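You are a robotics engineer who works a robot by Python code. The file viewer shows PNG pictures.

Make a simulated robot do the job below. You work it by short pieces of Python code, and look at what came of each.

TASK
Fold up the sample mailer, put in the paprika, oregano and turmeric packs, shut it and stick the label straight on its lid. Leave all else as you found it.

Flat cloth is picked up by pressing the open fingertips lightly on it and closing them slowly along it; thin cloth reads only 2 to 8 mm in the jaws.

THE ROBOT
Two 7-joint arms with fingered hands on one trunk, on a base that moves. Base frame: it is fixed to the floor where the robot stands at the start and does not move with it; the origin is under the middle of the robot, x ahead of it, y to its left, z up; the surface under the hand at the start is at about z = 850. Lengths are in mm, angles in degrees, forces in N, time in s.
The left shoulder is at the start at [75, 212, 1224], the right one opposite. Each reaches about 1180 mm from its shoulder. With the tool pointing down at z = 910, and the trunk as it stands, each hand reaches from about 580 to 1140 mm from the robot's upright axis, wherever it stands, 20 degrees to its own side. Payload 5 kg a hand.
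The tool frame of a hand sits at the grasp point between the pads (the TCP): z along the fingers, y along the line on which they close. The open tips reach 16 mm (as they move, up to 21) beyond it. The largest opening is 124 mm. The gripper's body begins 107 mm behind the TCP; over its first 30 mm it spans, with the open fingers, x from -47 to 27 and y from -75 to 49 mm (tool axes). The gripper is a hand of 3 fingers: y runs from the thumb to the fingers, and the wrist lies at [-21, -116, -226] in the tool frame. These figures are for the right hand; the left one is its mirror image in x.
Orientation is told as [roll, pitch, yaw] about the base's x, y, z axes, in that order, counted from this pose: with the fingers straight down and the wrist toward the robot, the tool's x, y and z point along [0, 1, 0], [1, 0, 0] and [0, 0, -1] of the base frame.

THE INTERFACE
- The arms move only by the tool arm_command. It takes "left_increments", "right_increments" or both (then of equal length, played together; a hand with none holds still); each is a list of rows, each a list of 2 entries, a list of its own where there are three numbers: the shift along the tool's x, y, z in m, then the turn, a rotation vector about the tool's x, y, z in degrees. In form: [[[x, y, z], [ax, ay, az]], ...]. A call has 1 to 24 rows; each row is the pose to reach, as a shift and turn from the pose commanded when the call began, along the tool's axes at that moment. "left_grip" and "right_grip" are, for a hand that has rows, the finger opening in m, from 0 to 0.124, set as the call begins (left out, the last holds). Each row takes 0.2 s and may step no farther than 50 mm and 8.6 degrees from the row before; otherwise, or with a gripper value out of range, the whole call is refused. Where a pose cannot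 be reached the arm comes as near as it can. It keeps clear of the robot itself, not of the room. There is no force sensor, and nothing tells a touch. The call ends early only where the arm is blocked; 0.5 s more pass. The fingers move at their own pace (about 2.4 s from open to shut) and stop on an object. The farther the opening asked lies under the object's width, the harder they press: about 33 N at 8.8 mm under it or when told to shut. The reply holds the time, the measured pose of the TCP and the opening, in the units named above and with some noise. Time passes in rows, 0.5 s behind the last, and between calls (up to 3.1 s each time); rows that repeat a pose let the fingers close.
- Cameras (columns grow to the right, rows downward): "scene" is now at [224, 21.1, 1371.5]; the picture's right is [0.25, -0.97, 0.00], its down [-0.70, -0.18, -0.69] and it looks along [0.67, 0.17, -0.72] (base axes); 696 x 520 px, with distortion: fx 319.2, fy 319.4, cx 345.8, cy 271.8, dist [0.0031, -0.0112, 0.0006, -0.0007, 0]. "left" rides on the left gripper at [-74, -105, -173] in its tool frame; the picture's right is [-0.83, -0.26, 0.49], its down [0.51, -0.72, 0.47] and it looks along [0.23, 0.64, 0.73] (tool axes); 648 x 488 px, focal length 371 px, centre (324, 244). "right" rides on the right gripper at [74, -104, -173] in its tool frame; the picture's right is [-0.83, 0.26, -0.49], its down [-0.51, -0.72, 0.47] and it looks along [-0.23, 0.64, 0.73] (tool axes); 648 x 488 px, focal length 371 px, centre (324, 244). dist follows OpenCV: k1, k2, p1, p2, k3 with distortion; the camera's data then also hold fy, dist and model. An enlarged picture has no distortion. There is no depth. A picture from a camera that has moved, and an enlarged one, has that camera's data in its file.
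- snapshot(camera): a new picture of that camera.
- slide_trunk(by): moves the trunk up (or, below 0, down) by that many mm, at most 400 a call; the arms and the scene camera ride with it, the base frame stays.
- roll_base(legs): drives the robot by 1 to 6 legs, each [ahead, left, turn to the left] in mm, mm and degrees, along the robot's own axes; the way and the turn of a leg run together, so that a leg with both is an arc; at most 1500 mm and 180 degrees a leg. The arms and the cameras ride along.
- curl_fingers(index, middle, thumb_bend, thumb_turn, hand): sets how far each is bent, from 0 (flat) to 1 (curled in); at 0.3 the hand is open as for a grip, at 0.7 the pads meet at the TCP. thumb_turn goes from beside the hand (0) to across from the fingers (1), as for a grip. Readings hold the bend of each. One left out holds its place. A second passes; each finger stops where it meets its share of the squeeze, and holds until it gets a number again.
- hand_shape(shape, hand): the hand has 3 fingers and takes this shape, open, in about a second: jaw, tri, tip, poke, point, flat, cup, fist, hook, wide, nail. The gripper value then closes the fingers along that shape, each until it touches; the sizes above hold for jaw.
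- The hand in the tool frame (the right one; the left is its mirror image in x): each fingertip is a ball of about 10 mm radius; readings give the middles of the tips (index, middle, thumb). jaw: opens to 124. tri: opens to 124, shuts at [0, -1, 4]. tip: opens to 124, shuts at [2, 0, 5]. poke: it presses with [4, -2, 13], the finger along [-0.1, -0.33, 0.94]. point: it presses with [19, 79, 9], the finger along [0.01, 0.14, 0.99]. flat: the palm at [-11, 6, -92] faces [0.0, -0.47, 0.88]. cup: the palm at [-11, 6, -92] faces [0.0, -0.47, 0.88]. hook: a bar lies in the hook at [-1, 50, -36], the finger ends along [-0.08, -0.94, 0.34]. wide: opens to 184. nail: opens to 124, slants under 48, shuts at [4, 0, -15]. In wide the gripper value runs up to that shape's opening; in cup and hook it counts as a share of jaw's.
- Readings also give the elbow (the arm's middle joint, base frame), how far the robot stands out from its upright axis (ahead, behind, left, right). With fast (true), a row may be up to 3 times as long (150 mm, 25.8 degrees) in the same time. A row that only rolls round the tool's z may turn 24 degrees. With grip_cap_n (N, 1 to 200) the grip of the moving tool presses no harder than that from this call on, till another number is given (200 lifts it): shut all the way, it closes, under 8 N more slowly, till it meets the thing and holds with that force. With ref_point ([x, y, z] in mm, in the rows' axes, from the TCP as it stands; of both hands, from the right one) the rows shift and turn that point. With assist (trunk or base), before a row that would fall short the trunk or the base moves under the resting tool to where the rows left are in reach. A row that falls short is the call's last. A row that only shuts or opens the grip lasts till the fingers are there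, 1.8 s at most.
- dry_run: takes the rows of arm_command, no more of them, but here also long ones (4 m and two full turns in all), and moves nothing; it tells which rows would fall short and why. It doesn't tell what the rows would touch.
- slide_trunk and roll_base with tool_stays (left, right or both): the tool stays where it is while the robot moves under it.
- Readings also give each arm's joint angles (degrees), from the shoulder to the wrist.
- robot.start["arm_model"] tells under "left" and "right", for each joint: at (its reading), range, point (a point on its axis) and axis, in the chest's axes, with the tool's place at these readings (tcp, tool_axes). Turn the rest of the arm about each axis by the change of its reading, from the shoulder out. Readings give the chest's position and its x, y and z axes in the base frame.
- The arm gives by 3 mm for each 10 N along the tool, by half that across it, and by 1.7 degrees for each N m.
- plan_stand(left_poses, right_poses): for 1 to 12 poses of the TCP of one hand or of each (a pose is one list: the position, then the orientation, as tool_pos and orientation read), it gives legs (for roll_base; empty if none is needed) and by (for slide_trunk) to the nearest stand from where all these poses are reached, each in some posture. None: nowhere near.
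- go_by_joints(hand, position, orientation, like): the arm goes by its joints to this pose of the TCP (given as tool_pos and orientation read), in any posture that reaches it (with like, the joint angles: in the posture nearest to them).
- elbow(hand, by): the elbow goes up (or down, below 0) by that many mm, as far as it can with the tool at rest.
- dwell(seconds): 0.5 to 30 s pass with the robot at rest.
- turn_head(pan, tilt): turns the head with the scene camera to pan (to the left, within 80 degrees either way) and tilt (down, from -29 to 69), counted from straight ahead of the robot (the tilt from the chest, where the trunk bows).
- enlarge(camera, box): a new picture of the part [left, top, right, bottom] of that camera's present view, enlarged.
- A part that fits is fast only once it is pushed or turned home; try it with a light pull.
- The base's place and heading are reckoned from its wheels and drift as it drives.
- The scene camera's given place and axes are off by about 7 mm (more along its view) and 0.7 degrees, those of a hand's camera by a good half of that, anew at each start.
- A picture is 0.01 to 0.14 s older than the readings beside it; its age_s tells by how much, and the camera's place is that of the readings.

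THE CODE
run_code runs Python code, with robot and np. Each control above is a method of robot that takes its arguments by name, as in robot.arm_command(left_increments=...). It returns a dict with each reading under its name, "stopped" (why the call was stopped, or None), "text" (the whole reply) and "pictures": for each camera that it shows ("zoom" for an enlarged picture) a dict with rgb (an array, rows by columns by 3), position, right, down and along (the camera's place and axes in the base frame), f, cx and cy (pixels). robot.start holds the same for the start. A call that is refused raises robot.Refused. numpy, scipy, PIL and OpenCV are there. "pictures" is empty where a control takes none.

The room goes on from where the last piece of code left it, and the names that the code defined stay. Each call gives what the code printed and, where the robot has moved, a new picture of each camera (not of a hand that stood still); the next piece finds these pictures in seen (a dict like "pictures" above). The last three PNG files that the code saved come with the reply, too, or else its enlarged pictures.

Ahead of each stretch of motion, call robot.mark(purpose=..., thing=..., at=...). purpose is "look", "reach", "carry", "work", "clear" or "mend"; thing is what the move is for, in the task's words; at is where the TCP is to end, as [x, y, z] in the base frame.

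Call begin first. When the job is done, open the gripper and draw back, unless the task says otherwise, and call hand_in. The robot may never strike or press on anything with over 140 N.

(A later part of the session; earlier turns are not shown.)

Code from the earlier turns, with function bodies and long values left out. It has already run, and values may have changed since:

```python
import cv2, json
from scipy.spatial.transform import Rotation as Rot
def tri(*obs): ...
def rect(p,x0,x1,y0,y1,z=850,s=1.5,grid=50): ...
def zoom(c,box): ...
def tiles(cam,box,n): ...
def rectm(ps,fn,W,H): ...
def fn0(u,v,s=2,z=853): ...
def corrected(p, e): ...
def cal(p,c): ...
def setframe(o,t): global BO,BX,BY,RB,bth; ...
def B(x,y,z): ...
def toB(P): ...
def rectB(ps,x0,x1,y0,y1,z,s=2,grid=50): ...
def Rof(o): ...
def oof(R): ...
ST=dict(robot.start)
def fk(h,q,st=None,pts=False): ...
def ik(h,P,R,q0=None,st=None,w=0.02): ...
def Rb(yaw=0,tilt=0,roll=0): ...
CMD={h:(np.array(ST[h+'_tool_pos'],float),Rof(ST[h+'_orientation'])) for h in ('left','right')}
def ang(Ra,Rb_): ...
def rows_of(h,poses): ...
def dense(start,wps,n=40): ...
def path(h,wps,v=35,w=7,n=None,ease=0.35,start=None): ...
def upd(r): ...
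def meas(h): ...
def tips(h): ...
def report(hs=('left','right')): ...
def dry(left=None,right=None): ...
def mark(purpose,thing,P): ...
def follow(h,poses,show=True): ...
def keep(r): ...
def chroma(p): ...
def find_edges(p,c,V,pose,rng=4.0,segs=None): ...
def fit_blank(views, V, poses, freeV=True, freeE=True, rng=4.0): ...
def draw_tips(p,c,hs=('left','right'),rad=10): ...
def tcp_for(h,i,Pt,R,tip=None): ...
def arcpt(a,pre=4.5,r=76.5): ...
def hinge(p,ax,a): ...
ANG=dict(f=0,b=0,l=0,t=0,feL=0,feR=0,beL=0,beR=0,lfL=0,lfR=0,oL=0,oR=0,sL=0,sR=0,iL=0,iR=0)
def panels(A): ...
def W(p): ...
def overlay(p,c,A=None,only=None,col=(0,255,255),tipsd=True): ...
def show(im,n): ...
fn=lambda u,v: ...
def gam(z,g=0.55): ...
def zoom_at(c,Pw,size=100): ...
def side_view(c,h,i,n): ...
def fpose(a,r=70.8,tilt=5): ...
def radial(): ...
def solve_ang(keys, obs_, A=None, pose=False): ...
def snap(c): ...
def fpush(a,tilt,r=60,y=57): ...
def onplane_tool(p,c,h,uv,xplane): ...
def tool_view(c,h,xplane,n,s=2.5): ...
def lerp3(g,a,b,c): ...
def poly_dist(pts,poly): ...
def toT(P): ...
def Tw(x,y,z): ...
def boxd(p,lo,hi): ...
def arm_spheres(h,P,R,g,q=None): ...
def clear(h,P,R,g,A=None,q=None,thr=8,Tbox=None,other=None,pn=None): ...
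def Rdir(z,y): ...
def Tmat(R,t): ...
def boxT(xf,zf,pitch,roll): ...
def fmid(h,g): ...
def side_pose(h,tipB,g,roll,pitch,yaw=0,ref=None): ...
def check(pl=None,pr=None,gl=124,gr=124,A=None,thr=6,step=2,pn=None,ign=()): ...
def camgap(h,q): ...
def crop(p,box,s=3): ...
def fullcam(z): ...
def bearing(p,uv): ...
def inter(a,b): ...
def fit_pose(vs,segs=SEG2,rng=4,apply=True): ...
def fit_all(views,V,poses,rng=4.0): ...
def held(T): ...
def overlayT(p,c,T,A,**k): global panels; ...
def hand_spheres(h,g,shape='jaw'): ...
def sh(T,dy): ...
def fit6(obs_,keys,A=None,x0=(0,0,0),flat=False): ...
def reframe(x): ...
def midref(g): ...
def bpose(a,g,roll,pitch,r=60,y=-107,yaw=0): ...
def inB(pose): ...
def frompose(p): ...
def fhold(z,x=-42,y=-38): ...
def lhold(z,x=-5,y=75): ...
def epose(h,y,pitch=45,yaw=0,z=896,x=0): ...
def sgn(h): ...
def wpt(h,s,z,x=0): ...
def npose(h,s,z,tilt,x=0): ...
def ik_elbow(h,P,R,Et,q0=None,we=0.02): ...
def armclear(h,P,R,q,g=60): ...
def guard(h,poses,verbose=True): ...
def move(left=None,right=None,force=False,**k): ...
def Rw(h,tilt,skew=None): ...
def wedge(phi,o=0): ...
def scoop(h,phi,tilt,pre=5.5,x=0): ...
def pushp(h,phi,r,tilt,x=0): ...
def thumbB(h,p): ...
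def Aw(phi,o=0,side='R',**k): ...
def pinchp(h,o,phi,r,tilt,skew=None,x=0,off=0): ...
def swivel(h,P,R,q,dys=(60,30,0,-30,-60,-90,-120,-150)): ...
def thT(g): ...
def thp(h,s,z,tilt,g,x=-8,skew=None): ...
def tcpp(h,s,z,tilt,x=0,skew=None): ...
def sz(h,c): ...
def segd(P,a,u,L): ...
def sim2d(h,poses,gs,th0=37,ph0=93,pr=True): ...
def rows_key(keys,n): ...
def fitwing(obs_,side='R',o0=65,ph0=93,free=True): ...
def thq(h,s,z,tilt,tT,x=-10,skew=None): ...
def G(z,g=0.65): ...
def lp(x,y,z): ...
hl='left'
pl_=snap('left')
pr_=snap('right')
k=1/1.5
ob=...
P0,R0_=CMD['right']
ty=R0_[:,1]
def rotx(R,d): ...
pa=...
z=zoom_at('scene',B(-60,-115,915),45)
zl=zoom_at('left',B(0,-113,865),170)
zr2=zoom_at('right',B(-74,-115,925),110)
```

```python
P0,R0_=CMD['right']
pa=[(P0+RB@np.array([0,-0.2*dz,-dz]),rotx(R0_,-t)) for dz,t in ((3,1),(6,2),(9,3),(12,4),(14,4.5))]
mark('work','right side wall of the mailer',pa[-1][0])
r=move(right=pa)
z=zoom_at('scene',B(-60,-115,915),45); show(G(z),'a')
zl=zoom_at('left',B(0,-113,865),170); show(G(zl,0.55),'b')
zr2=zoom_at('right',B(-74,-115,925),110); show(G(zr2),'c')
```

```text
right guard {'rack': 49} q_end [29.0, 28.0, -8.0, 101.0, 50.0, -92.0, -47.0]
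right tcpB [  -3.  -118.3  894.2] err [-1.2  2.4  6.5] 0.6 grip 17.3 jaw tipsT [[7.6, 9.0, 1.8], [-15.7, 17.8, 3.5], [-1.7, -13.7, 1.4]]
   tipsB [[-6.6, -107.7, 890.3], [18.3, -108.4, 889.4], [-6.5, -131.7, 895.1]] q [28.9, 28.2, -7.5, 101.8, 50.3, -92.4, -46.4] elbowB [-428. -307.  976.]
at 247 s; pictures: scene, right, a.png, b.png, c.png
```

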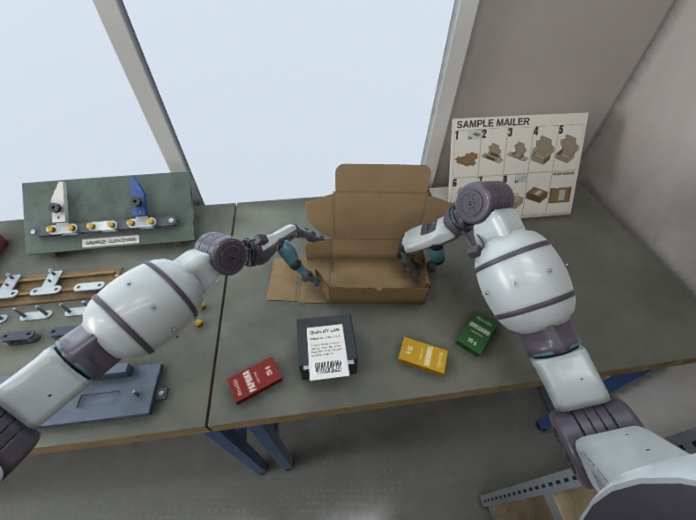

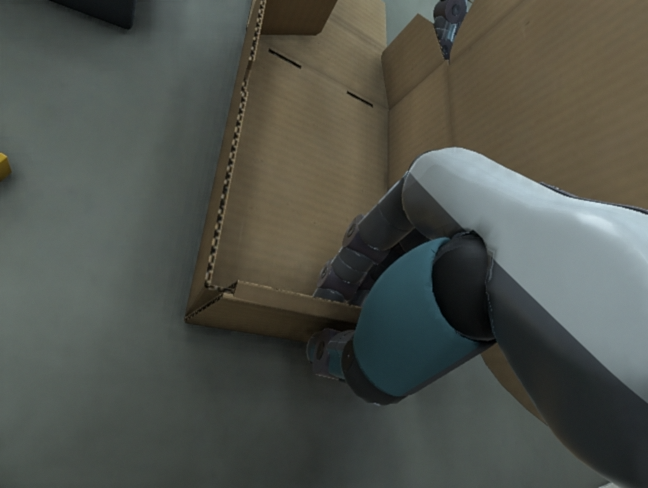

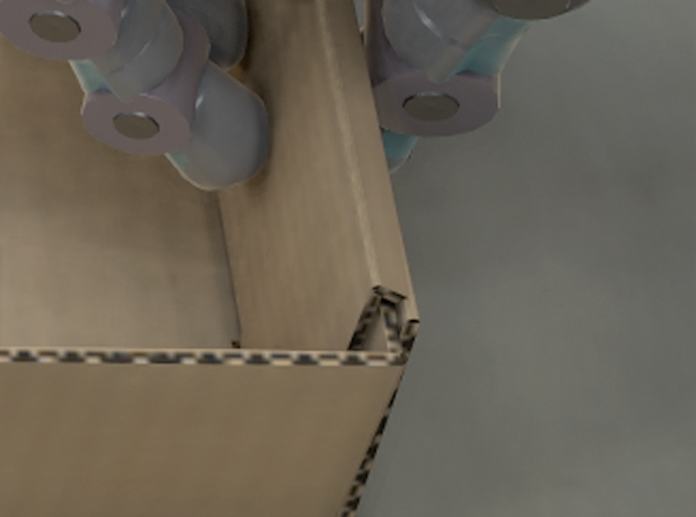

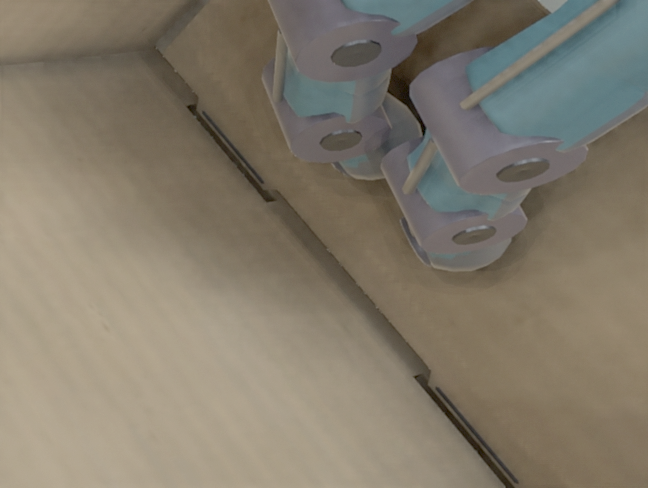

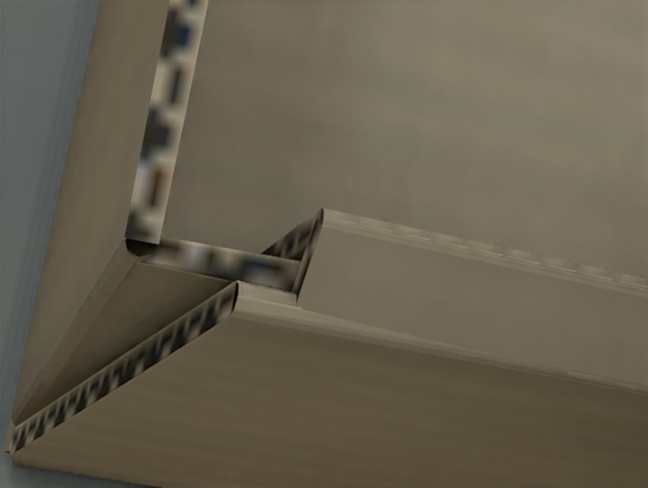

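```python
zl=zoom_at('left',B(-41,-114,853),60); show(G(zl,0.5),'a')
zl2=zoom_at('left',B(41,-114,853),60); show(G(zl2,0.5),'b')
zs=zoom_at('scene',B(0,270,853),70); show(G(zs,0.7),'c')
```

```text
at 250 s; pictures: a.png, b.png, c.png
```

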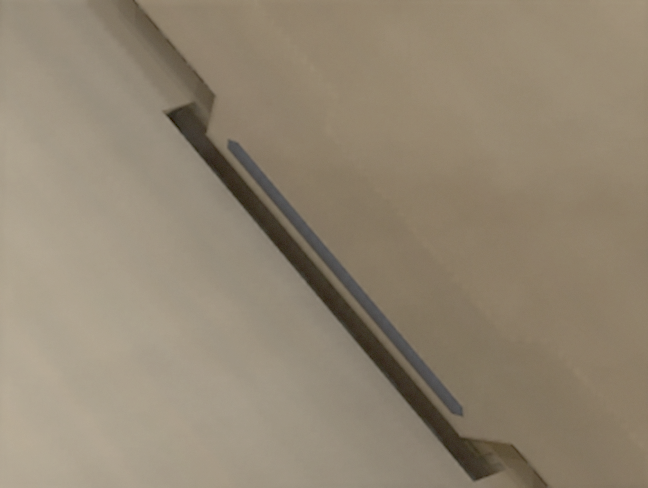

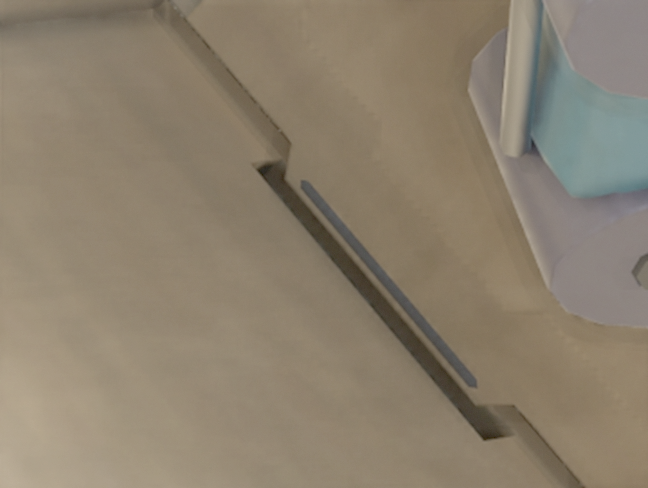

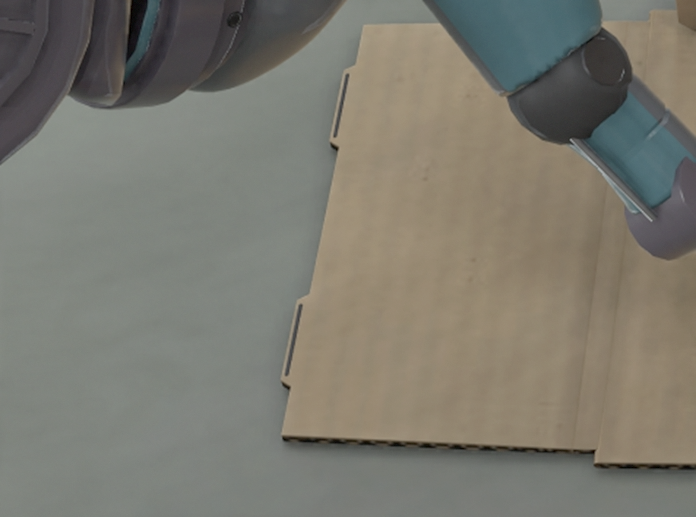

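```python
z=zoom_at('scene',B(0,60,900),220); show(overlay(z,'scene',dict(ANG,sR=62,iR=119)),'a')
pl_=snap('left'); pr_=snap('right'); show(cv2.resize(overlay(pr_,'right',dict(ANG,sR=62,iR=119)),None,fx=1.5,fy=1.5),'b'); show(cv2.resize(overlay(pl_,'left',dict(ANG,sR=62,iR=119)),None,fx=1.5,fy=1.5),'c')
```

```text
at 253 s; pictures: a.png, b.png, c.png
```

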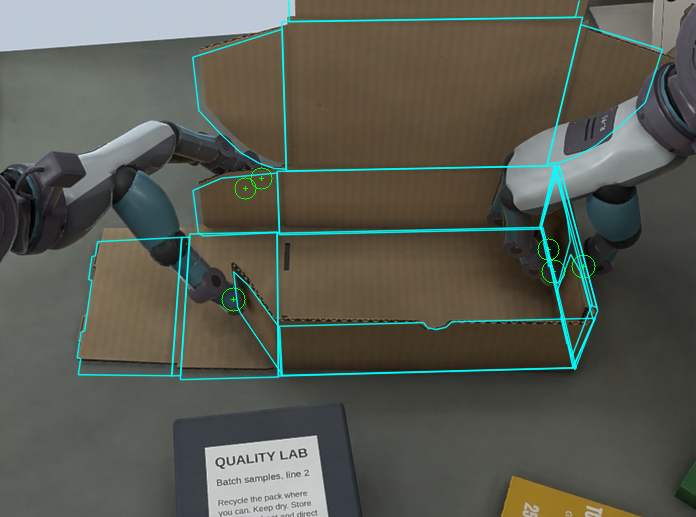

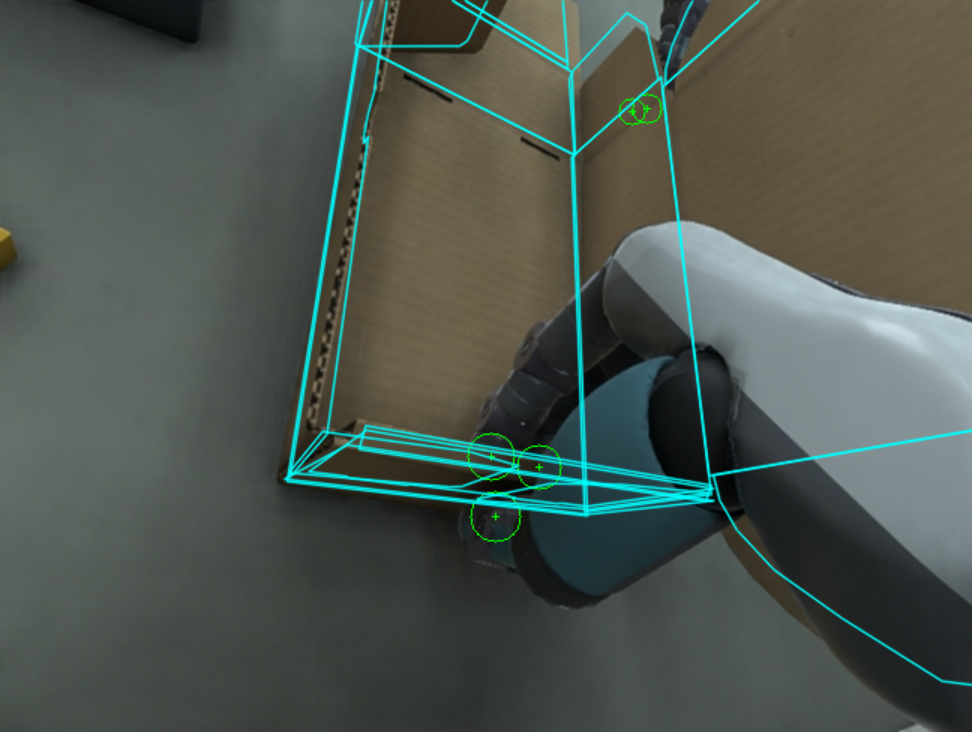

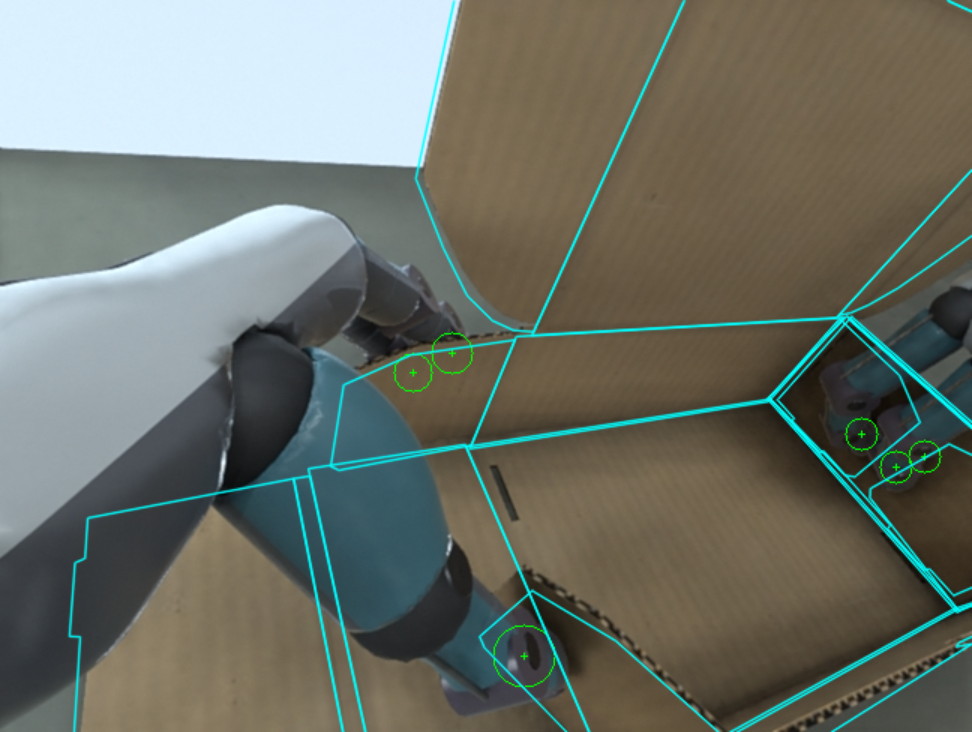

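```python
k=1/1.5
ob=[(z,'scene','iL',1,(83,357)),(z,'scene','iL',10,(104,229)),(z,'scene','oL',1,(183,366)),(z,'scene','f',1,(596,321)),(z,'scene','f',4,(435,328)),(z,'scene','oR',0,(577,369)),(z,'scene','feL',1,(283,319)),
    (pr_,'right','oR',0,(281*k,482*k)),(pr_,'right','beL',3,(641*k,27*k)),(pr_,'right','f',1,(312*k,430*k)),(pl_,'left','beL',1,(520*k,332*k))]
T_,A_,x=fit6(ob,['f','b','beL'],ANG,flat=True)
reframe(x[:3]); ANG.update(f=A_['f'],b=A_['b'],sR=62,iR=119)
print(toB(CMD['left'][0]),toB(tips('left')).round(0))
pa=path(hl,[epose(hl,152,42,0,891,10),epose(hl,156,42,0,888,3)],n=9,ease=0.2)
pb=path(hl,[epose(hl,120,44,2,888,0),epose(hl,92,46,3,888,-3)],start=pa[-1],v=12)
check(pl=pa+pb,gl=[110,70,50,50,50],gr=10,thr=12,step=1,ign=('eL',))
```

```text
{'x': 4.2, 'y': -3.9, 'yaw': -2.3, 'z': -0.0, 'roll': -0.0, 'pitch': -0.0, 'f': 81.9, 'b': 91.5, 'beL': -0.5} res [2.0, 3.0, 1.0, 1.0, 1.0, 2.0, 4.0, 2.0, 1.0, 2.0, 2.0]
[ 23.38451742 152.28889385 897.67652243] [[ 89. 140. 899.]
 [ 93. 155. 883.]
 [-43. 157. 896.]]
n 16 {'L:index_tip/b': (12.0, 1)}
   left [41.0, 30.0, -51.0, 101.0, 40.0, -43.0, 61.0] elbow [-473.  537. 1006.]
at 253 s; pictures: none, as the robot has not moved
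```

```python
zs=zoom_at('scene',B(-76,-118,926),25); show(G(zs),'a')
zr2=zoom_at('right',B(-76,-118,926),70); show(G(zr2),'b')
```

```text
at 253 s; pictures: a.png, b.png
```

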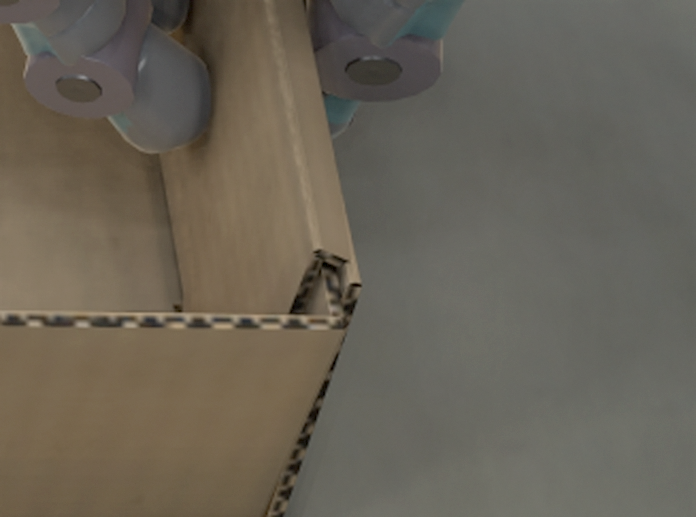

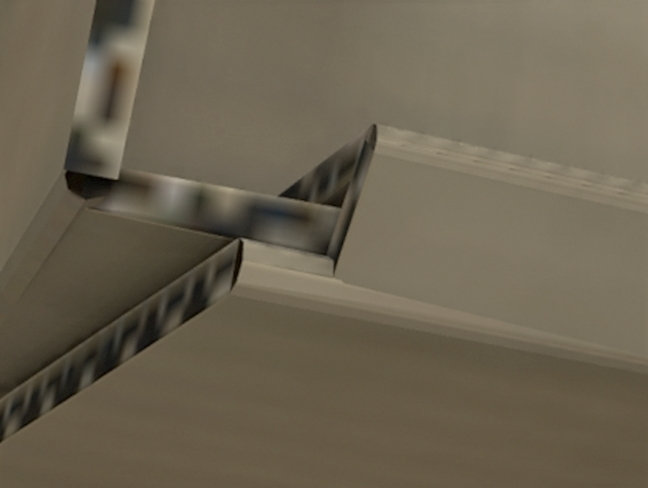

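```python
S,Rr=cal(zs,'scene'),cal(zr2,'right')
for n,a,b in (('hinge2 top',(318,250),(374,128)),('spine outer low',(346,263),(335,272)),('outer top',(356,286),(238,262)),('front top',(341,322),(93,176))):
    X,e=tri((S,a),(Rr,b)); print(n,toB(X).round(1),e)
```

```text
hinge2 top [ -75.4 -112.2  929.7] [0.6, 0.6]
spine outer low [ -74.7 -118.   925.2] [0.8, 0.8]
outer top [ -79.6 -118.6  925.6] [0.6, 0.6]
front top [ -86.4 -115.4  924.4] [0.9, 0.9]
at 253 s; pictures: none, as the robot has not moved
```

```python
reframe([-0.8,1.5,0]); ANG.update(f=84.2,b=89)
pa=path(hl,[epose(hl,152,42,0,891,10),epose(hl,156,42,0,888,3)],n=9,ease=0.2)
pb=path(hl,[epose(hl,120,44,2,888,0),epose(hl,92,46,3,888,-3)],start=pa[-1],v=11)
mark('work','left ears of the mailer',pb[-1][0])
r=move(left=pa,lg=50)
z=zoom_at('scene',B(0,60,900),220); show(overlay(z,'scene',dict(ANG,feL=60,beL=60)),'a')
```

```text
left guard {'lefttable': 44} q_end [44.0, 37.0, -53.0, 97.0, 59.0, -34.0, 48.0]
left tcpB [  3.  160.6 892.1] err [-0.   1.6  1.4] 0.2 grip 115.2 wide tipsT [[-8.4, 56.6, 6.7], [15.1, 69.3, 5.0], [-0.3, -71.1, 3.1]]
   tipsB [[59.6, 150.2, 893.8], [72.2, 167.2, 877.4], [-68.1, 157.8, 890.4]] q [44.0, 37.3, -53.6, 97.7, 58.7, -33.8, 49.1] elbowB [-476.  589. 1045.]
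at 255 s; pictures: scene, left, a.png
```

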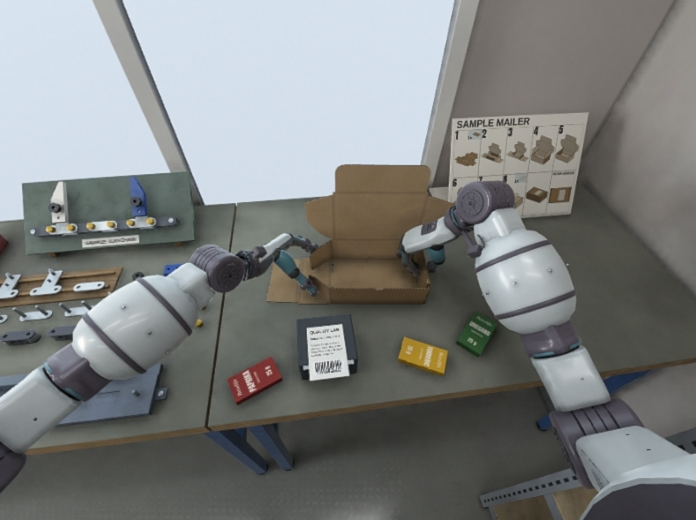

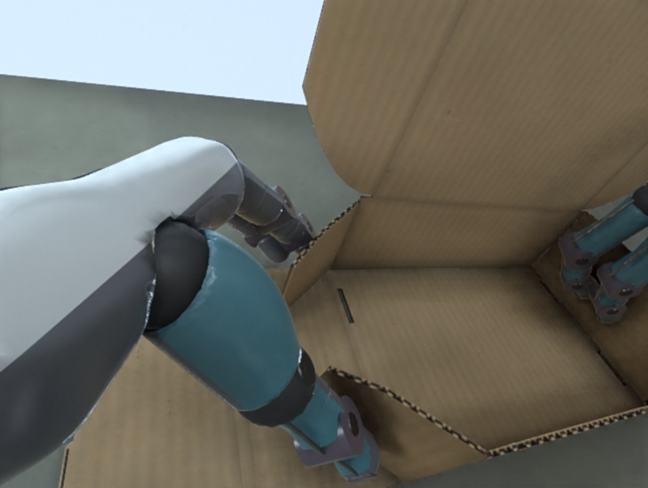

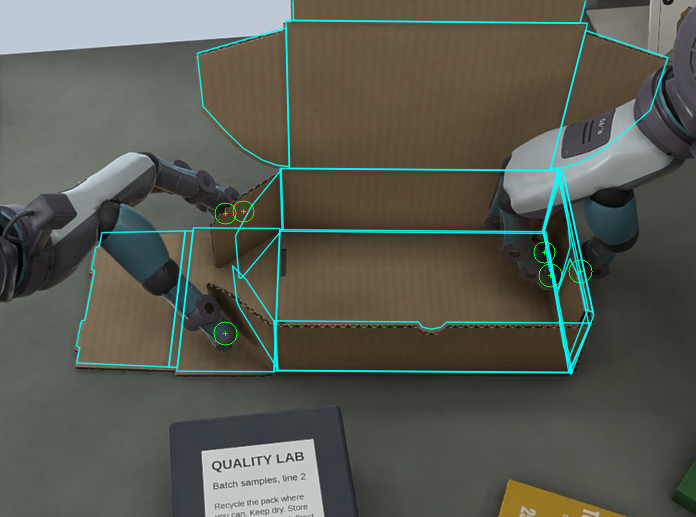

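```python
r=upd(robot.dwell(seconds=0.5)); report()
```

```text
left tcpB [  1.3 159.9 892.9] err [-1.7  0.9  2.2] 0.2 grip 115.2 wide tipsT [[-9.1, 56.9, 7.4], [15.1, 69.3, 5.0], [-0.3, -71.1, 3.1]]
   tipsB [[58.2, 148.5, 894.6], [70.5, 166.6, 878.2], [-69.8, 157.1, 891.2]] q [44.0, 37.4, -53.6, 97.8, 58.6, -33.8, 49.2] elbowB [-476.  589. 1045.]
right tcpB [  -3.4 -115.8  896. ] err [-2.9  2.7  8.3] 0.8 grip 15.5 jaw tipsT [[7.6, 8.7, 3.0], [-16.0, 19.0, 4.3], [-1.0, -13.5, 1.8]]
   tipsB [[-7.6, -105.8, 891.0], [18.1, -104.1, 890.2], [-6.9, -129.0, 896.4]] q [29.0, 28.3, -7.4, 101.8, 50.4, -92.5, -46.5] elbowB [-415. -324.  975.]
at 258 s; pictures: scene
```

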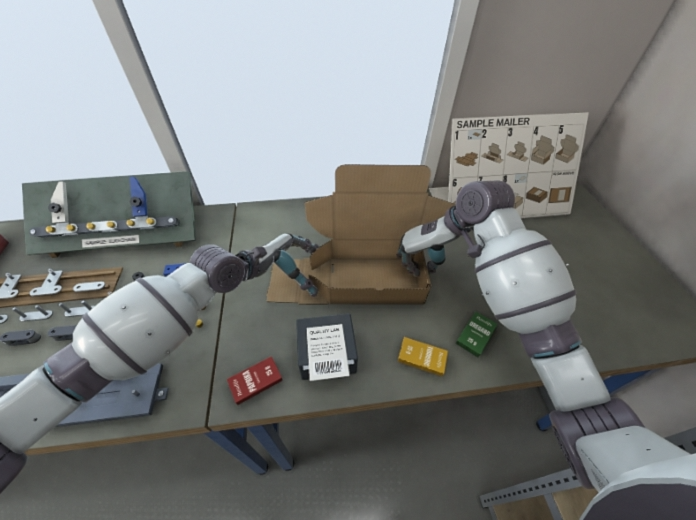

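```python
pa=path(hl,[epose(hl,154,42,0,889,4)],n=2)
r=move(left=pa+[pa[-1]]*4,lg=40); print(r['text'])
```

```text
left guard {'lefttable': 45} q_end [44.0, 37.0, -54.0, 97.0, 59.0, -34.0, 49.0]
left tcpB [  3.9 157.6 892.4] err [-0.1  0.6  0.7] 0.2 grip 75.7 wide tipsT [[-7.5, 54.9, 7.0], [14.7, 44.8, 5.5], [0.2, -41.4, 4.5]]
   tipsB [[58.8, 147.5, 893.2], [48.6, 163.5, 877.7], [-37.5, 154.3, 889.3]] q [44.2, 37.0, -53.7, 97.5, 58.6, -33.9, 49.1] elbowB [-479.  587. 1045.]
clock: 262.3
left_tool_pos: [724.0, 308.7, 892.4]
left_orientation: [-48.0, 0.1, 8.1]
left_grip_width: 75.7
left_shape: wide
left_bend: [0.4, 0.47, 0.48, 1.0]
left_fingertips: [[-7.5, 54.9, 7.0], [14.7, 44.8, 5.5], [0.2, -41.4, 4.5]]
left_joint angles: [44.2, 37.0, -53.7, 97.5, 58.6, -33.9, 49.1]
left_elbow: [186.5, 666.6, 1045.2]
right_tool_pos: [754.7, 36.8, 896.0]
right_orientation: [-5.1, 9.0, 78.3]
right_grip_width: 15.4
right_shape: jaw
right_bend: [0.71, 0.65, 0.66, 1.0]
right_fingertips: [[7.6, 8.7, 3.0], [-16.0, 19.0, 4.3], [-1.0, -13.5, 1.8]]
right_joint angles: [29.0, 28.3, -7.4, 101.8, 50.4, -92.5, -46.5]
right_elbow: [375.9, -226.5, 974.6]
left joints allow a turn about the tool's z of: [10.0, -150.0]
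trunk travel left (down, up): [-548.0, 15.0]
robot x, y, heading: [69.9, 138.0, 15.9]
stands out: [764.0, 260.0, 573.0, 518.0]
chest position: [68.6, 137.9, 1367.5]
chest axes: [[0.9453, 0.2721, -0.1802], [-0.2767, 0.961, -0.0005], [0.173, 0.0503, 0.9836]]
head pan, tilt: [-8.0, 50.0]
at 262 s; pictures: scene, left
```

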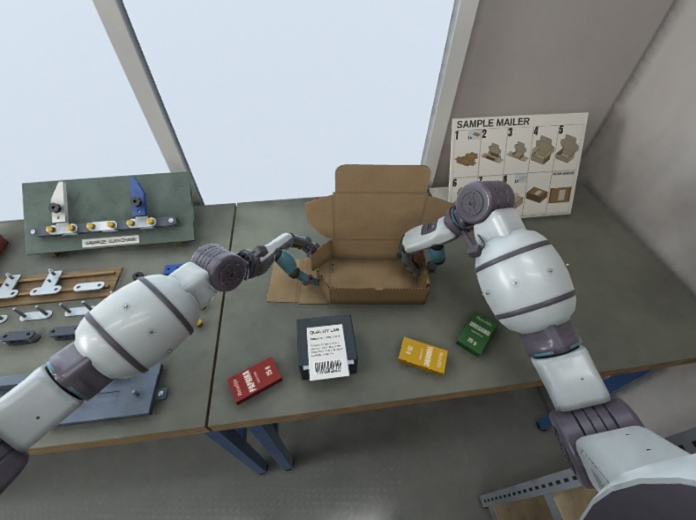

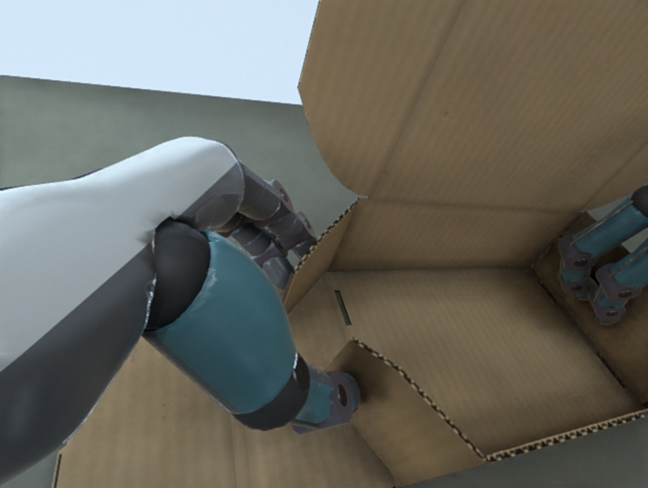

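```python
r=upd(robot.dwell(seconds=0.5)); report(('left',))
```

```text
left tcpB [  4.  157.4 892.2] err [-0.   0.4  0.5] 0.2 grip 67.4 wide tipsT [[-7.7, 51.7, 4.4], [14.9, 40.9, 5.2], [0.3, -39.1, 4.3]]
   tipsB [[55.7, 149.1, 894.8], [44.8, 163.6, 877.5], [-35.1, 154.3, 889.2]] q [44.2, 37.0, -53.7, 97.5, 58.6, -34.0, 49.1] elbowB [-474.  589. 1045.]
at 263 s; pictures: scene, left
```

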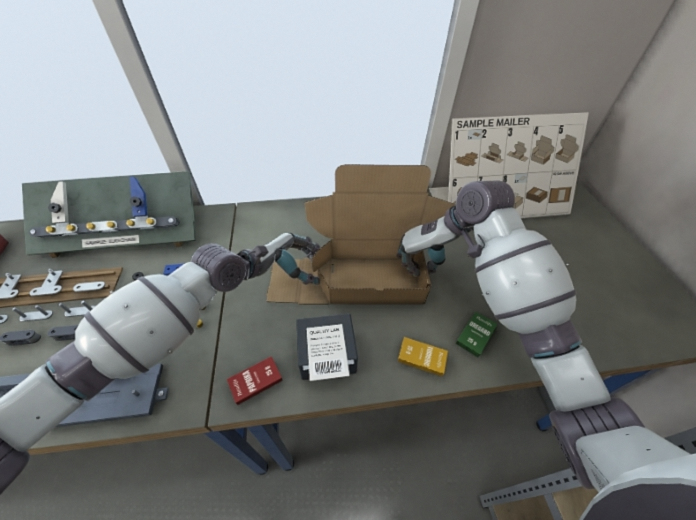

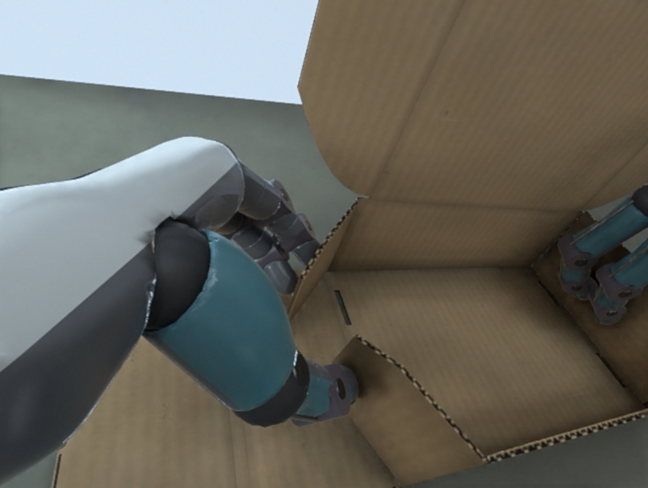

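```python
pb=path(hl,[epose(hl,128,44,2,888,-2),epose(hl,101,46,3.5,888,-5)],v=10)
r=move(left=pb); report(('right',))
z=zoom_at('scene',B(0,90,900),160); show(overlay(z,'scene',dict(ANG,feL=132,beL=132)),'a')
```

```text
left guard {'lefttable': 45} q_end [41.0, 31.0, -51.0, 102.0, 40.0, -42.0, 62.0]
left tcpB [ -5.  103.9 893. ] err [0.1 0.2 2.1] 0.2 grip 36.4 wide tipsT [[-7.6, 29.1, 3.8], [15.7, 27.3, 3.8], [0.2, -21.5, 2.3]]
   tipsB [[24.5, 97.6, 895.6], [21.7, 114.2, 879.3], [-26.4, 101.2, 891.2]] q [40.8, 31.0, -51.2, 101.8, 39.6, -42.1, 61.8] elbowB [-476.  545. 1010.]
right tcpB [  -3.4 -115.9  896. ] err [-2.9  2.6  8.3] 0.8 grip 15.7 jaw tipsT [[7.6, 8.7, 3.0], [-16.0, 19.0, 4.3], [0.1, -14.6, 1.5]]
   tipsB [[-7.6, -105.9, 891.0], [18.1, -104.2, 890.2], [-8.3, -129.7, 896.8]] q [29.0, 28.3, -7.4, 101.8, 50.4, -92.5, -46.5] elbowB [-415. -324.  975.]
at 266 s; pictures: scene, left, a.png
```

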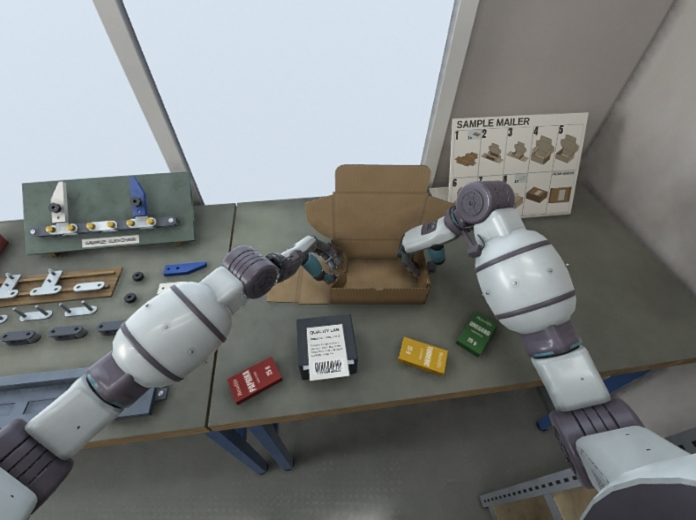

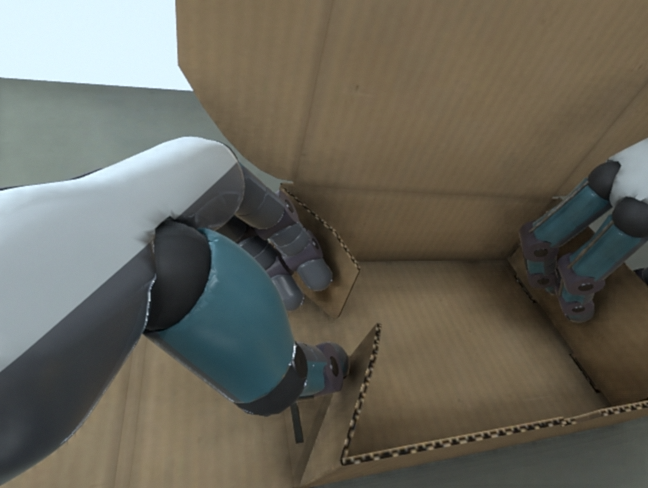

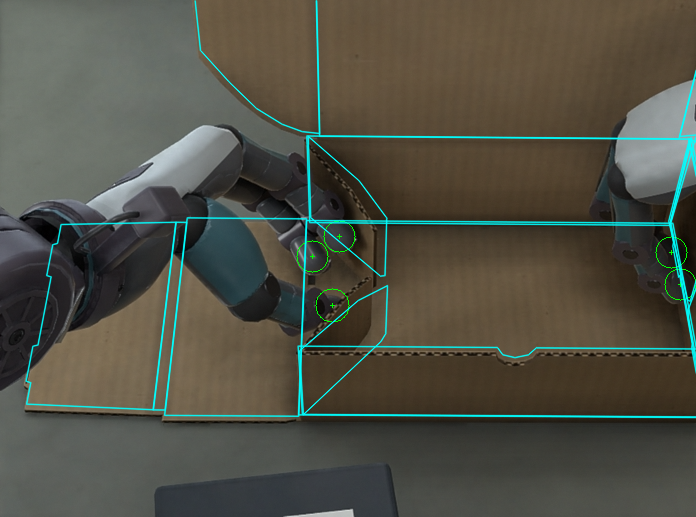

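```python
pb=path(hl,[epose(hl,91,46,3.5,888,-5)],n=2)
r=move(left=pb)
z=zoom_at('scene',B(0,90,900),160); show(overlay(z,'scene',dict(ANG,feL=134,beL=134)),'a')
def ridge(h,s,z,x,tilt=25,g=20,skew=0):
    # hand h presses the far side wall with both finger pads; s = distance of finger centres from the box's middle
    R=Rw(h,tilt,skew); m=1 if h=='right' else -1
    return (B(x,-sgn(h)*s,z)-R@np.array([-4*m,g/2+10,4.8]),R)
wl=[epose(hl,140,46,3,892,-5),epose(hl,152,52,-8,925,-8),epose(hl,135,66,-35,975,-20),(B(-42,20,990),Rb(-78,16)),ridge(hl,105,975,-57),ridge(hl,114.5,952,-57)]
pl=path(hl,wl,v=32,w=7.5)
ANG.update(feL=88,beL=88)
check(pl=pl,gl=[36,30,20,20,20],gr=10,thr=20,step=1)
guard(hl,pl)
for w in wl: print(toB(w[0]).round(0))
```

```text
left guard {'lefttable': 53} q_end [41.0, 30.0, -51.0, 102.0, 38.0, -43.0, 62.0]
left tcpB [ -5.8  94.1 892.8] err [-0.6  0.4  1.9] 0.3 grip 38.5 wide tipsT [[-9.3, 29.9, 3.7], [14.8, 28.4, 3.8], [0.3, -23.3, 2.7]]
   tipsB [[24.6, 86.6, 896.6], [22.1, 103.7, 879.8], [-29.0, 91.1, 890.7]] q [40.7, 30.0, -51.2, 101.7, 38.7, -42.6, 62.3] elbowB [-473.  538. 1007.]
n 22 {'L:middle_tip/table': (18.0, 0), 'L:middle_tip/base': (15.0, 0), 'L:middle_tip/feL': (18.0, 0), 'L:thumb/feL': (-4.0, 0), 'L:thumb_tip/feL': (-11.0, 0), 'L:index_tip/beL': (-8.0, 0), 'L:middle/beL': (3.0, 0), 'L:middle_tip/beL': (-9.0, 0), 'L:index/beL': (-11.0, 0), 'L:middle_tip/oL': (15.0, 0), 'L:middle/lfL': (12.0, 6), 'L:palm/lfL': (19.0, 8), 'L:middle_tip/OTHER': (-8.0, 18), 'L:middle/OTHER': (-19.0, 20), 'L:index_tip/OTHER': (16.0, 18), 'L:index/OTHER': (11.0, 19), 'L:palm/OTHER': (-0.0, 21), 'L:index_tip/f': (17.0, 21), 'L:thumb_tip/f': (12.0, 21), 'L:index_tip/feR': (15.0, 21), 'L:middle_tip/feR': (15.0, 21), 'L:index_tip/oR': (13.0, 21), 'L:middle_tip/oR':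 (13.0, 21), 'L:index_tip/sR': (9.0, 21), 'L:middle_tip/sR': (9.0, 21), 'L:index_tip/iR': (8.0, 21), 'L:middle_tip/iR': (8.0, 21)}
   left [58.0, 15.0, -63.0, 87.0, 92.0, -53.0, -51.0] elbow [-337.  432. 1058.]
left guard {'lefttable': 53} q_end [58.0, 15.0, -63.0, 87.0, 92.0, -53.0, -51.0]
[ -5. 143. 895.]
[ -8. 154. 928.]
[-19. 136. 979.]
[-42.  20. 990.]
[-61. -85. 971.]
[-61. -94. 948.]
at 267 s; pictures: scene, left, a.png
```

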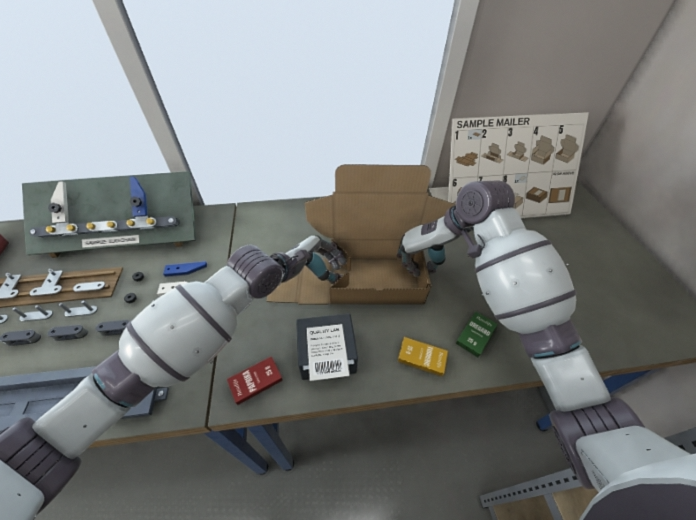

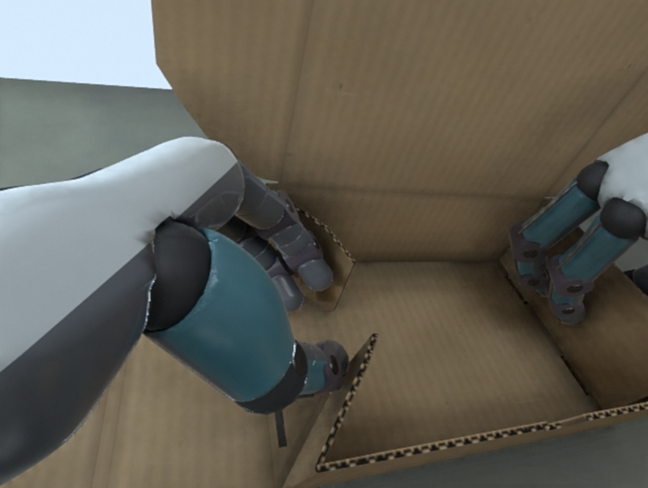

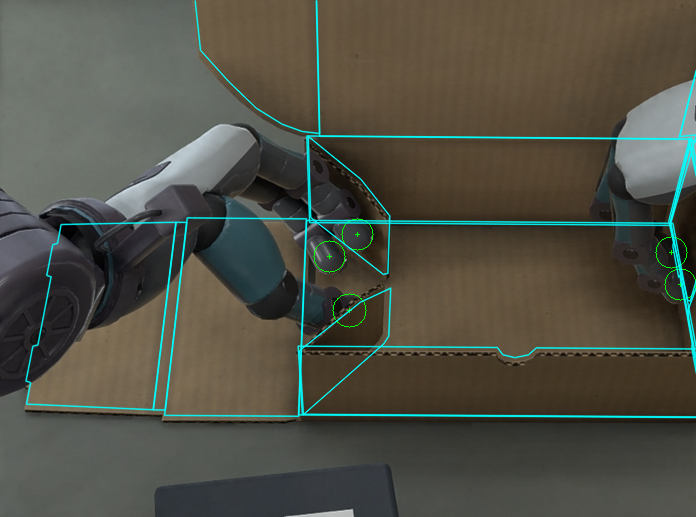

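```python
Pm,Rm=meas('right'); oth=arm_spheres('right',Pm,Rm,12,ST['right_joint angles'])
def ridge2(s,z,x,tilt,yaw,roll,g=20,fing=(16,None)):
    R=RB@Rot.from_euler('y',roll,degrees=True).as_matrix()@RB.T@Rb(yaw,tilt)
    return (B(x,-s,z)-R@np.array([fing[0],g/2+10,4.8]),R)
res=[]
for yaw in (-100,-90,-75,-60,-45):
  for tilt in (15,25,35):
    for roll in (0,-10,-20):
      for x in (-58,-65):
        P_,R_=ridge2(114.5,941,x,tilt,yaw,roll)
        q,e,er=ik('left',P_,R_,[58,15,-63,87,92,-53,-51])
        c=clear('left',P_,R_,20,q=q,thr=40,other=oth)
        mo=min([v for k,v in c.items() if 'OTHER' in k]+[40])+10
        mf=min([v for k,v in c.items() if k.split('/')[1] in('f','feR') ]+[40])
        idx=toB(P_+R_@np.array([-8,20,4.8])); th=toB(P_+R_@np.array([0,-20,4]))
        res.append((mo,mf,yaw,tilt,roll,x,idx.round(0).tolist(),th.round(0).tolist(),round(e,1)))
res.sort(key=lambda r:-min(r[0],22)-min(r[1],5))
for r_ in res[:25]: print(r_)
```

```text
(22.0, 2.0, -45, 35, -10, -65, [-82.0, -131.0, 938.0], [-95.0, -102.0, 913.0], np.float64(0.0))
(23.0, 1.0, -45, 25, -20, -65, [-81.0, -131.0, 935.0], [-94.0, -100.0, 913.0], np.float64(0.0))
(22.0, 0.0, -100, 35, -10, -65, [-88.0, -110.0, 937.0], [-71.0, -79.0, 917.0], np.float64(0.0))
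(22.0, -2.0, -60, 35, -10, -65, [-85.0, -126.0, 937.0], [-91.0, -94.0, 914.0], np.float64(0.0))
(15.0, 4.0, -45, 15, -20, -65, [-81.0, -131.0, 935.0], [-98.0, -98.0, 919.0], np.float64(0.0))
(29.0, -3.0, -45, 35, -20, -65, [-81.0, -131.0, 935.0], [-90.0, -102.0, 908.0], np.float64(0.0))
(29.0, -4.0, -100, 15, -20, -65, [-87.0, -110.0, 933.0], [-70.0, -73.0, 929.0], np.float64(0.0))
(18.0, 0.0, -100, 25, -10, -65, [-88.0, -110.0, 937.0], [-71.0, -76.0, 923.0], np.float64(0.0))
(31.0, -4.0, -100, 25, -20, -65, [-87.0, -110.0, 933.0], [-68.0, -76.0, 923.0], np.float64(0.0))
(32.0, -4.0, -100, 35, -20, -65, [-87.0, -110.0, 933.0], [-67.0, -79.0, 917.0], np.float64(0.0))
(19.0, -1.0, -60, 15, -20, -65, [-85.0, -127.0, 934.0], [-93.0, -89.0, 921.0], np.float64(0.0))
(25.0, -4.0, -60, 25, -20, -65, [-85.0, -127.0, 934.0], [-90.0, -91.0, 915.0], np.float64(0.0))
(14.0, 4.0, -45, 25, -10, -65, [-82.0, -131.0, 938.0], [-99.0, -100.0, 919.0], np.float64(0.0))
(14.0, 4.0, -45, 35, 0, -65, [-82.0, -131.0, 941.0], [-100.0, -102.0, 919.0], np.float64(0.0))
(22.0, -5.0, -100, 15, -20, -58, [-80.0, -110.0, 933.0], [-63.0, -73.0, 929.0], np.float64(0.0))
(25.0, -5.0, -100, 25, -20, -58, [-80.0, -110.0, 933.0], [-61.0, -76.0, 923.0], np.float64(0.0))
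(26.0, -5.0, -100, 35, -20, -58, [-80.0, -110.0, 933.0], [-60.0, -79.0, 917.0], np.float64(0.0))
(28.0, -5.0, -90, 15, -20, -65, [-88.0, -115.0, 933.0], [-77.0, -76.0, 927.0], np.float64(0.0))
(23.0, -5.0, -90, 25, -20, -58, [-81.0, -115.0, 933.0], [-68.0, -78.0, 920.0], np.float64(0.0))
(25.0, -5.0, -90, 35, -20, -58, [-81.0, -115.0, 933.0], [-65.0, -81.0, 915.0], np.float64(0.0))
(17.0, -1.0, -100, 35, -10, -58, [-81.0, -110.0, 937.0], [-64.0, -79.0, 917.0], np.float64(0.0))
(21.0, -5.0, -90, 15, -20, -58, [-81.0, -115.0, 933.0], [-70.0, -76.0, 927.0], np.float64(0.0))
(30.0, -6.0, -90, 25, -20, -65, [-88.0, -115.0, 933.0], [-75.0, -78.0, 920.0], np.float64(0.0))
(16.0, -0.0, -60, 25, -10, -65, [-85.0, -126.0, 937.0], [-94.0, -91.0, 919.0], np.float64(0.0))
(14.0, 2.0, -60, 35, 0, -65, [-86.0, -126.0, 941.0], [-95.0, -94.0, 919.0], np.float64(0.0))
at 267 s; pictures: none, as the robot has not moved
```

```python
RG=dict(tilt=27,yaw=-50,roll=-13,g=28)
def rg(s,z,x=-64): return ridge2(s,z,x,**RG)
P_,R_=rg(114.5,940); q,e,er=ik('left',P_,R_,[58,15,-63,87,92,-53,-51]); print(q.round(0),clear('left',P_,R_,28,q=q,thr=14,other=oth))
wl=[epose(hl,140,46,3,892,-5),epose(hl,156,50,-4,925,-12),epose(hl,135,60,-18,975,-35),(B(-85,20,985),Rb(-45,22)),rg(95,968,-78),rg(114.5,951)]
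pl=path(hl,wl,v=32,w=7.5)
check(pl=pl,gl=[36,30,28,28,28],gr=10,thr=15,step=1,ign=('eL',))
check(pl=pl[3:],gl=[36,30,28,28,28],gr=10,thr=15,step=1)
guard(hl,pl)
```

```text
[ 18.   0. -38. 109.  24. -44. -29.] {'forearm/label': -0.0, 'index_tip/f': 3.0, 'middle_tip/f': 12.0, 'thumb_tip/f': 5.0, 'index_tip/feR': 5.0, 'middle_tip/feR': 3.0, 'index_tip/oR': 1.0, 'middle_tip/oR': 1.0, 'index_tip/sR': 3.0, 'middle_tip/sR': -3.0, 'index_tip/iR': 5.0, 'middle_tip/iR': -3.0, 'middle/OTHER': 10.0}
n 18 {'L:middle_tip/base': (15.0, 0), 'L:middle_tip/oL': (15.0, 0), 'L:thumb_tip/f': (4.0, 17), 'L:index_tip/f': (12.0, 17), 'L:index_tip/feR': (14.0, 17), 'L:middle_tip/feR': (14.0, 17), 'L:index_tip/oR': (9.0, 17), 'L:middle_tip/oR': (12.0, 17), 'L:index_tip/sR': (11.0, 17), 'L:middle_tip/sR': (8.0, 17), 'L:index_tip/iR': (10.0, 17), 'L:middle_tip/iR': (7.0, 17), 'L:middle_tip/OTHER': (14.0, 17), 'L:middle/OTHER': (10.0, 17)}
   left [44.0, 19.0, -69.0, 110.0, 5.0, -36.0, 24.0] elbow [-432.  455.  986.]
n 15 {'L:thumb_tip/f': (4.0, 14), 'L:index_tip/f': (12.0, 14), 'L:index_tip/feR': (14.0, 14), 'L:middle_tip/feR': (14.0, 14), 'L:index_tip/oR': (9.0, 14), 'L:middle_tip/oR': (12.0, 14), 'L:index_tip/sR': (11.0, 14), 'L:middle_tip/sR': (8.0, 14), 'L:index_tip/iR': (10.0, 14), 'L:middle_tip/iR': (7.0, 14), 'L:middle_tip/OTHER': (14.0, 14), 'L:middle/OTHER': (10.0, 14)}
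   left [44.0, 19.0, -68.0, 110.0, 6.0, -36.0, 23.0] elbow [-435.  453.  983.]
left guard {'holder': 31, 'lefttable': 47, 'label': 33} q_end [44.0, 19.0, -69.0, 110.0, 5.0, -36.0, 24.0]
at 267 s; pictures: none, as the robot has not moved
```

```python
RG=dict(tilt=21,yaw=-54,roll=-13,g=32)
wl=[epose(hl,140,46,3,892,-5),epose(hl,156,52,-4,927,-12),epose(hl,135,64,-20,980,-35),(B(-88,20,990),Rb(-48,16)),rg(97,970,-78),rg(114.5,951,-65)]
pl=path(hl,wl,v=30,w=7)
check(pl=pl[3:]+[rg(114.5,938,-65)],gl=32,gr=10,thr=14,step=1,ign=('R',) if False else ('/sR','/iR','/oR','/feR'))
print(guard(hl,pl+[rg(114.5,925,-65)]))
```

```text
n 17 {'L:index_tip/f': (1.0, 16), 'L:thumb_tip/f': (7.0, 15), 'L:middle_tip/OTHER': (13.0, 15), 'L:middle/OTHER': (8.0, 15), 'L:middle_tip/f': (10.0, 16)}
   left [49.0, 20.0, -72.0, 109.0, 14.0, -40.0, 20.0] elbow [-403.  462. 1010.]
left guard {'holder': 37, 'lefttable': 50, 'label': 39} q_end [49.0, 20.0, -72.0, 108.0, 13.0, -39.0, 21.0]
{}
at 267 s; pictures: none, as the robot has not moved
```

```python
mark('reach','right side wall of the mailer',pl[-1][0])
r=move(left=pl,lg=32); report(('right',))
z=zoom_at('scene',B(-64,-115,935),60); show(overlay(z,'scene',only=('sR','f')),'a')
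zr2=zoom_at('right',B(-64,-115,935),170); show(overlay(gam(zr2,0.7),'right',only=('sR','f')),'b')
zl=zoom_at('left',B(-64,-115,935),200); show(overlay(gam(zl,0.7),'left',only=('sR','f')),'c')
```

```text
left guard {'holder': 57, 'lefttable': 53, 'label': 59} q_end [50.0, 20.0, -72.0, 111.0, 15.0, -41.0, 21.0]
left tcpB [ -92.7 -102.7  940.7] err [-1.2  0.2  0.8] 0.2 grip 32.7 wide tipsT [[-7.8, 25.3, 4.9], [13.8, 25.2, 5.4], [-0.2, -26.1, 3.0]]
   tipsB [[-85.2, -127.8, 946.9], [-68.0, -115.2, 950.4], [-103.5, -84.0, 925.8]] q [51.2, 20.2, -73.0, 110.9, 14.4, -41.5, 22.4] elbowB [-392.  469. 1024.]
right tcpB [  -3.3 -116.   895.8] err [-2.8  2.5  8.1] 0.8 grip 15.6 jaw tipsT [[7.6, 8.7, 3.0], [-16.0, 19.0, 4.3], [0.1, -14.6, 1.5]]
   tipsB [[-7.5, -106.0, 890.8], [18.2, -104.3, 890.0], [-8.2, -129.8, 896.6]] q [29.1, 28.3, -7.4, 101.9, 50.4, -92.5, -46.5] elbowB [-415. -324.  975.]
at 271 s; pictures: scene, left, a.png, b.png, c.png
```

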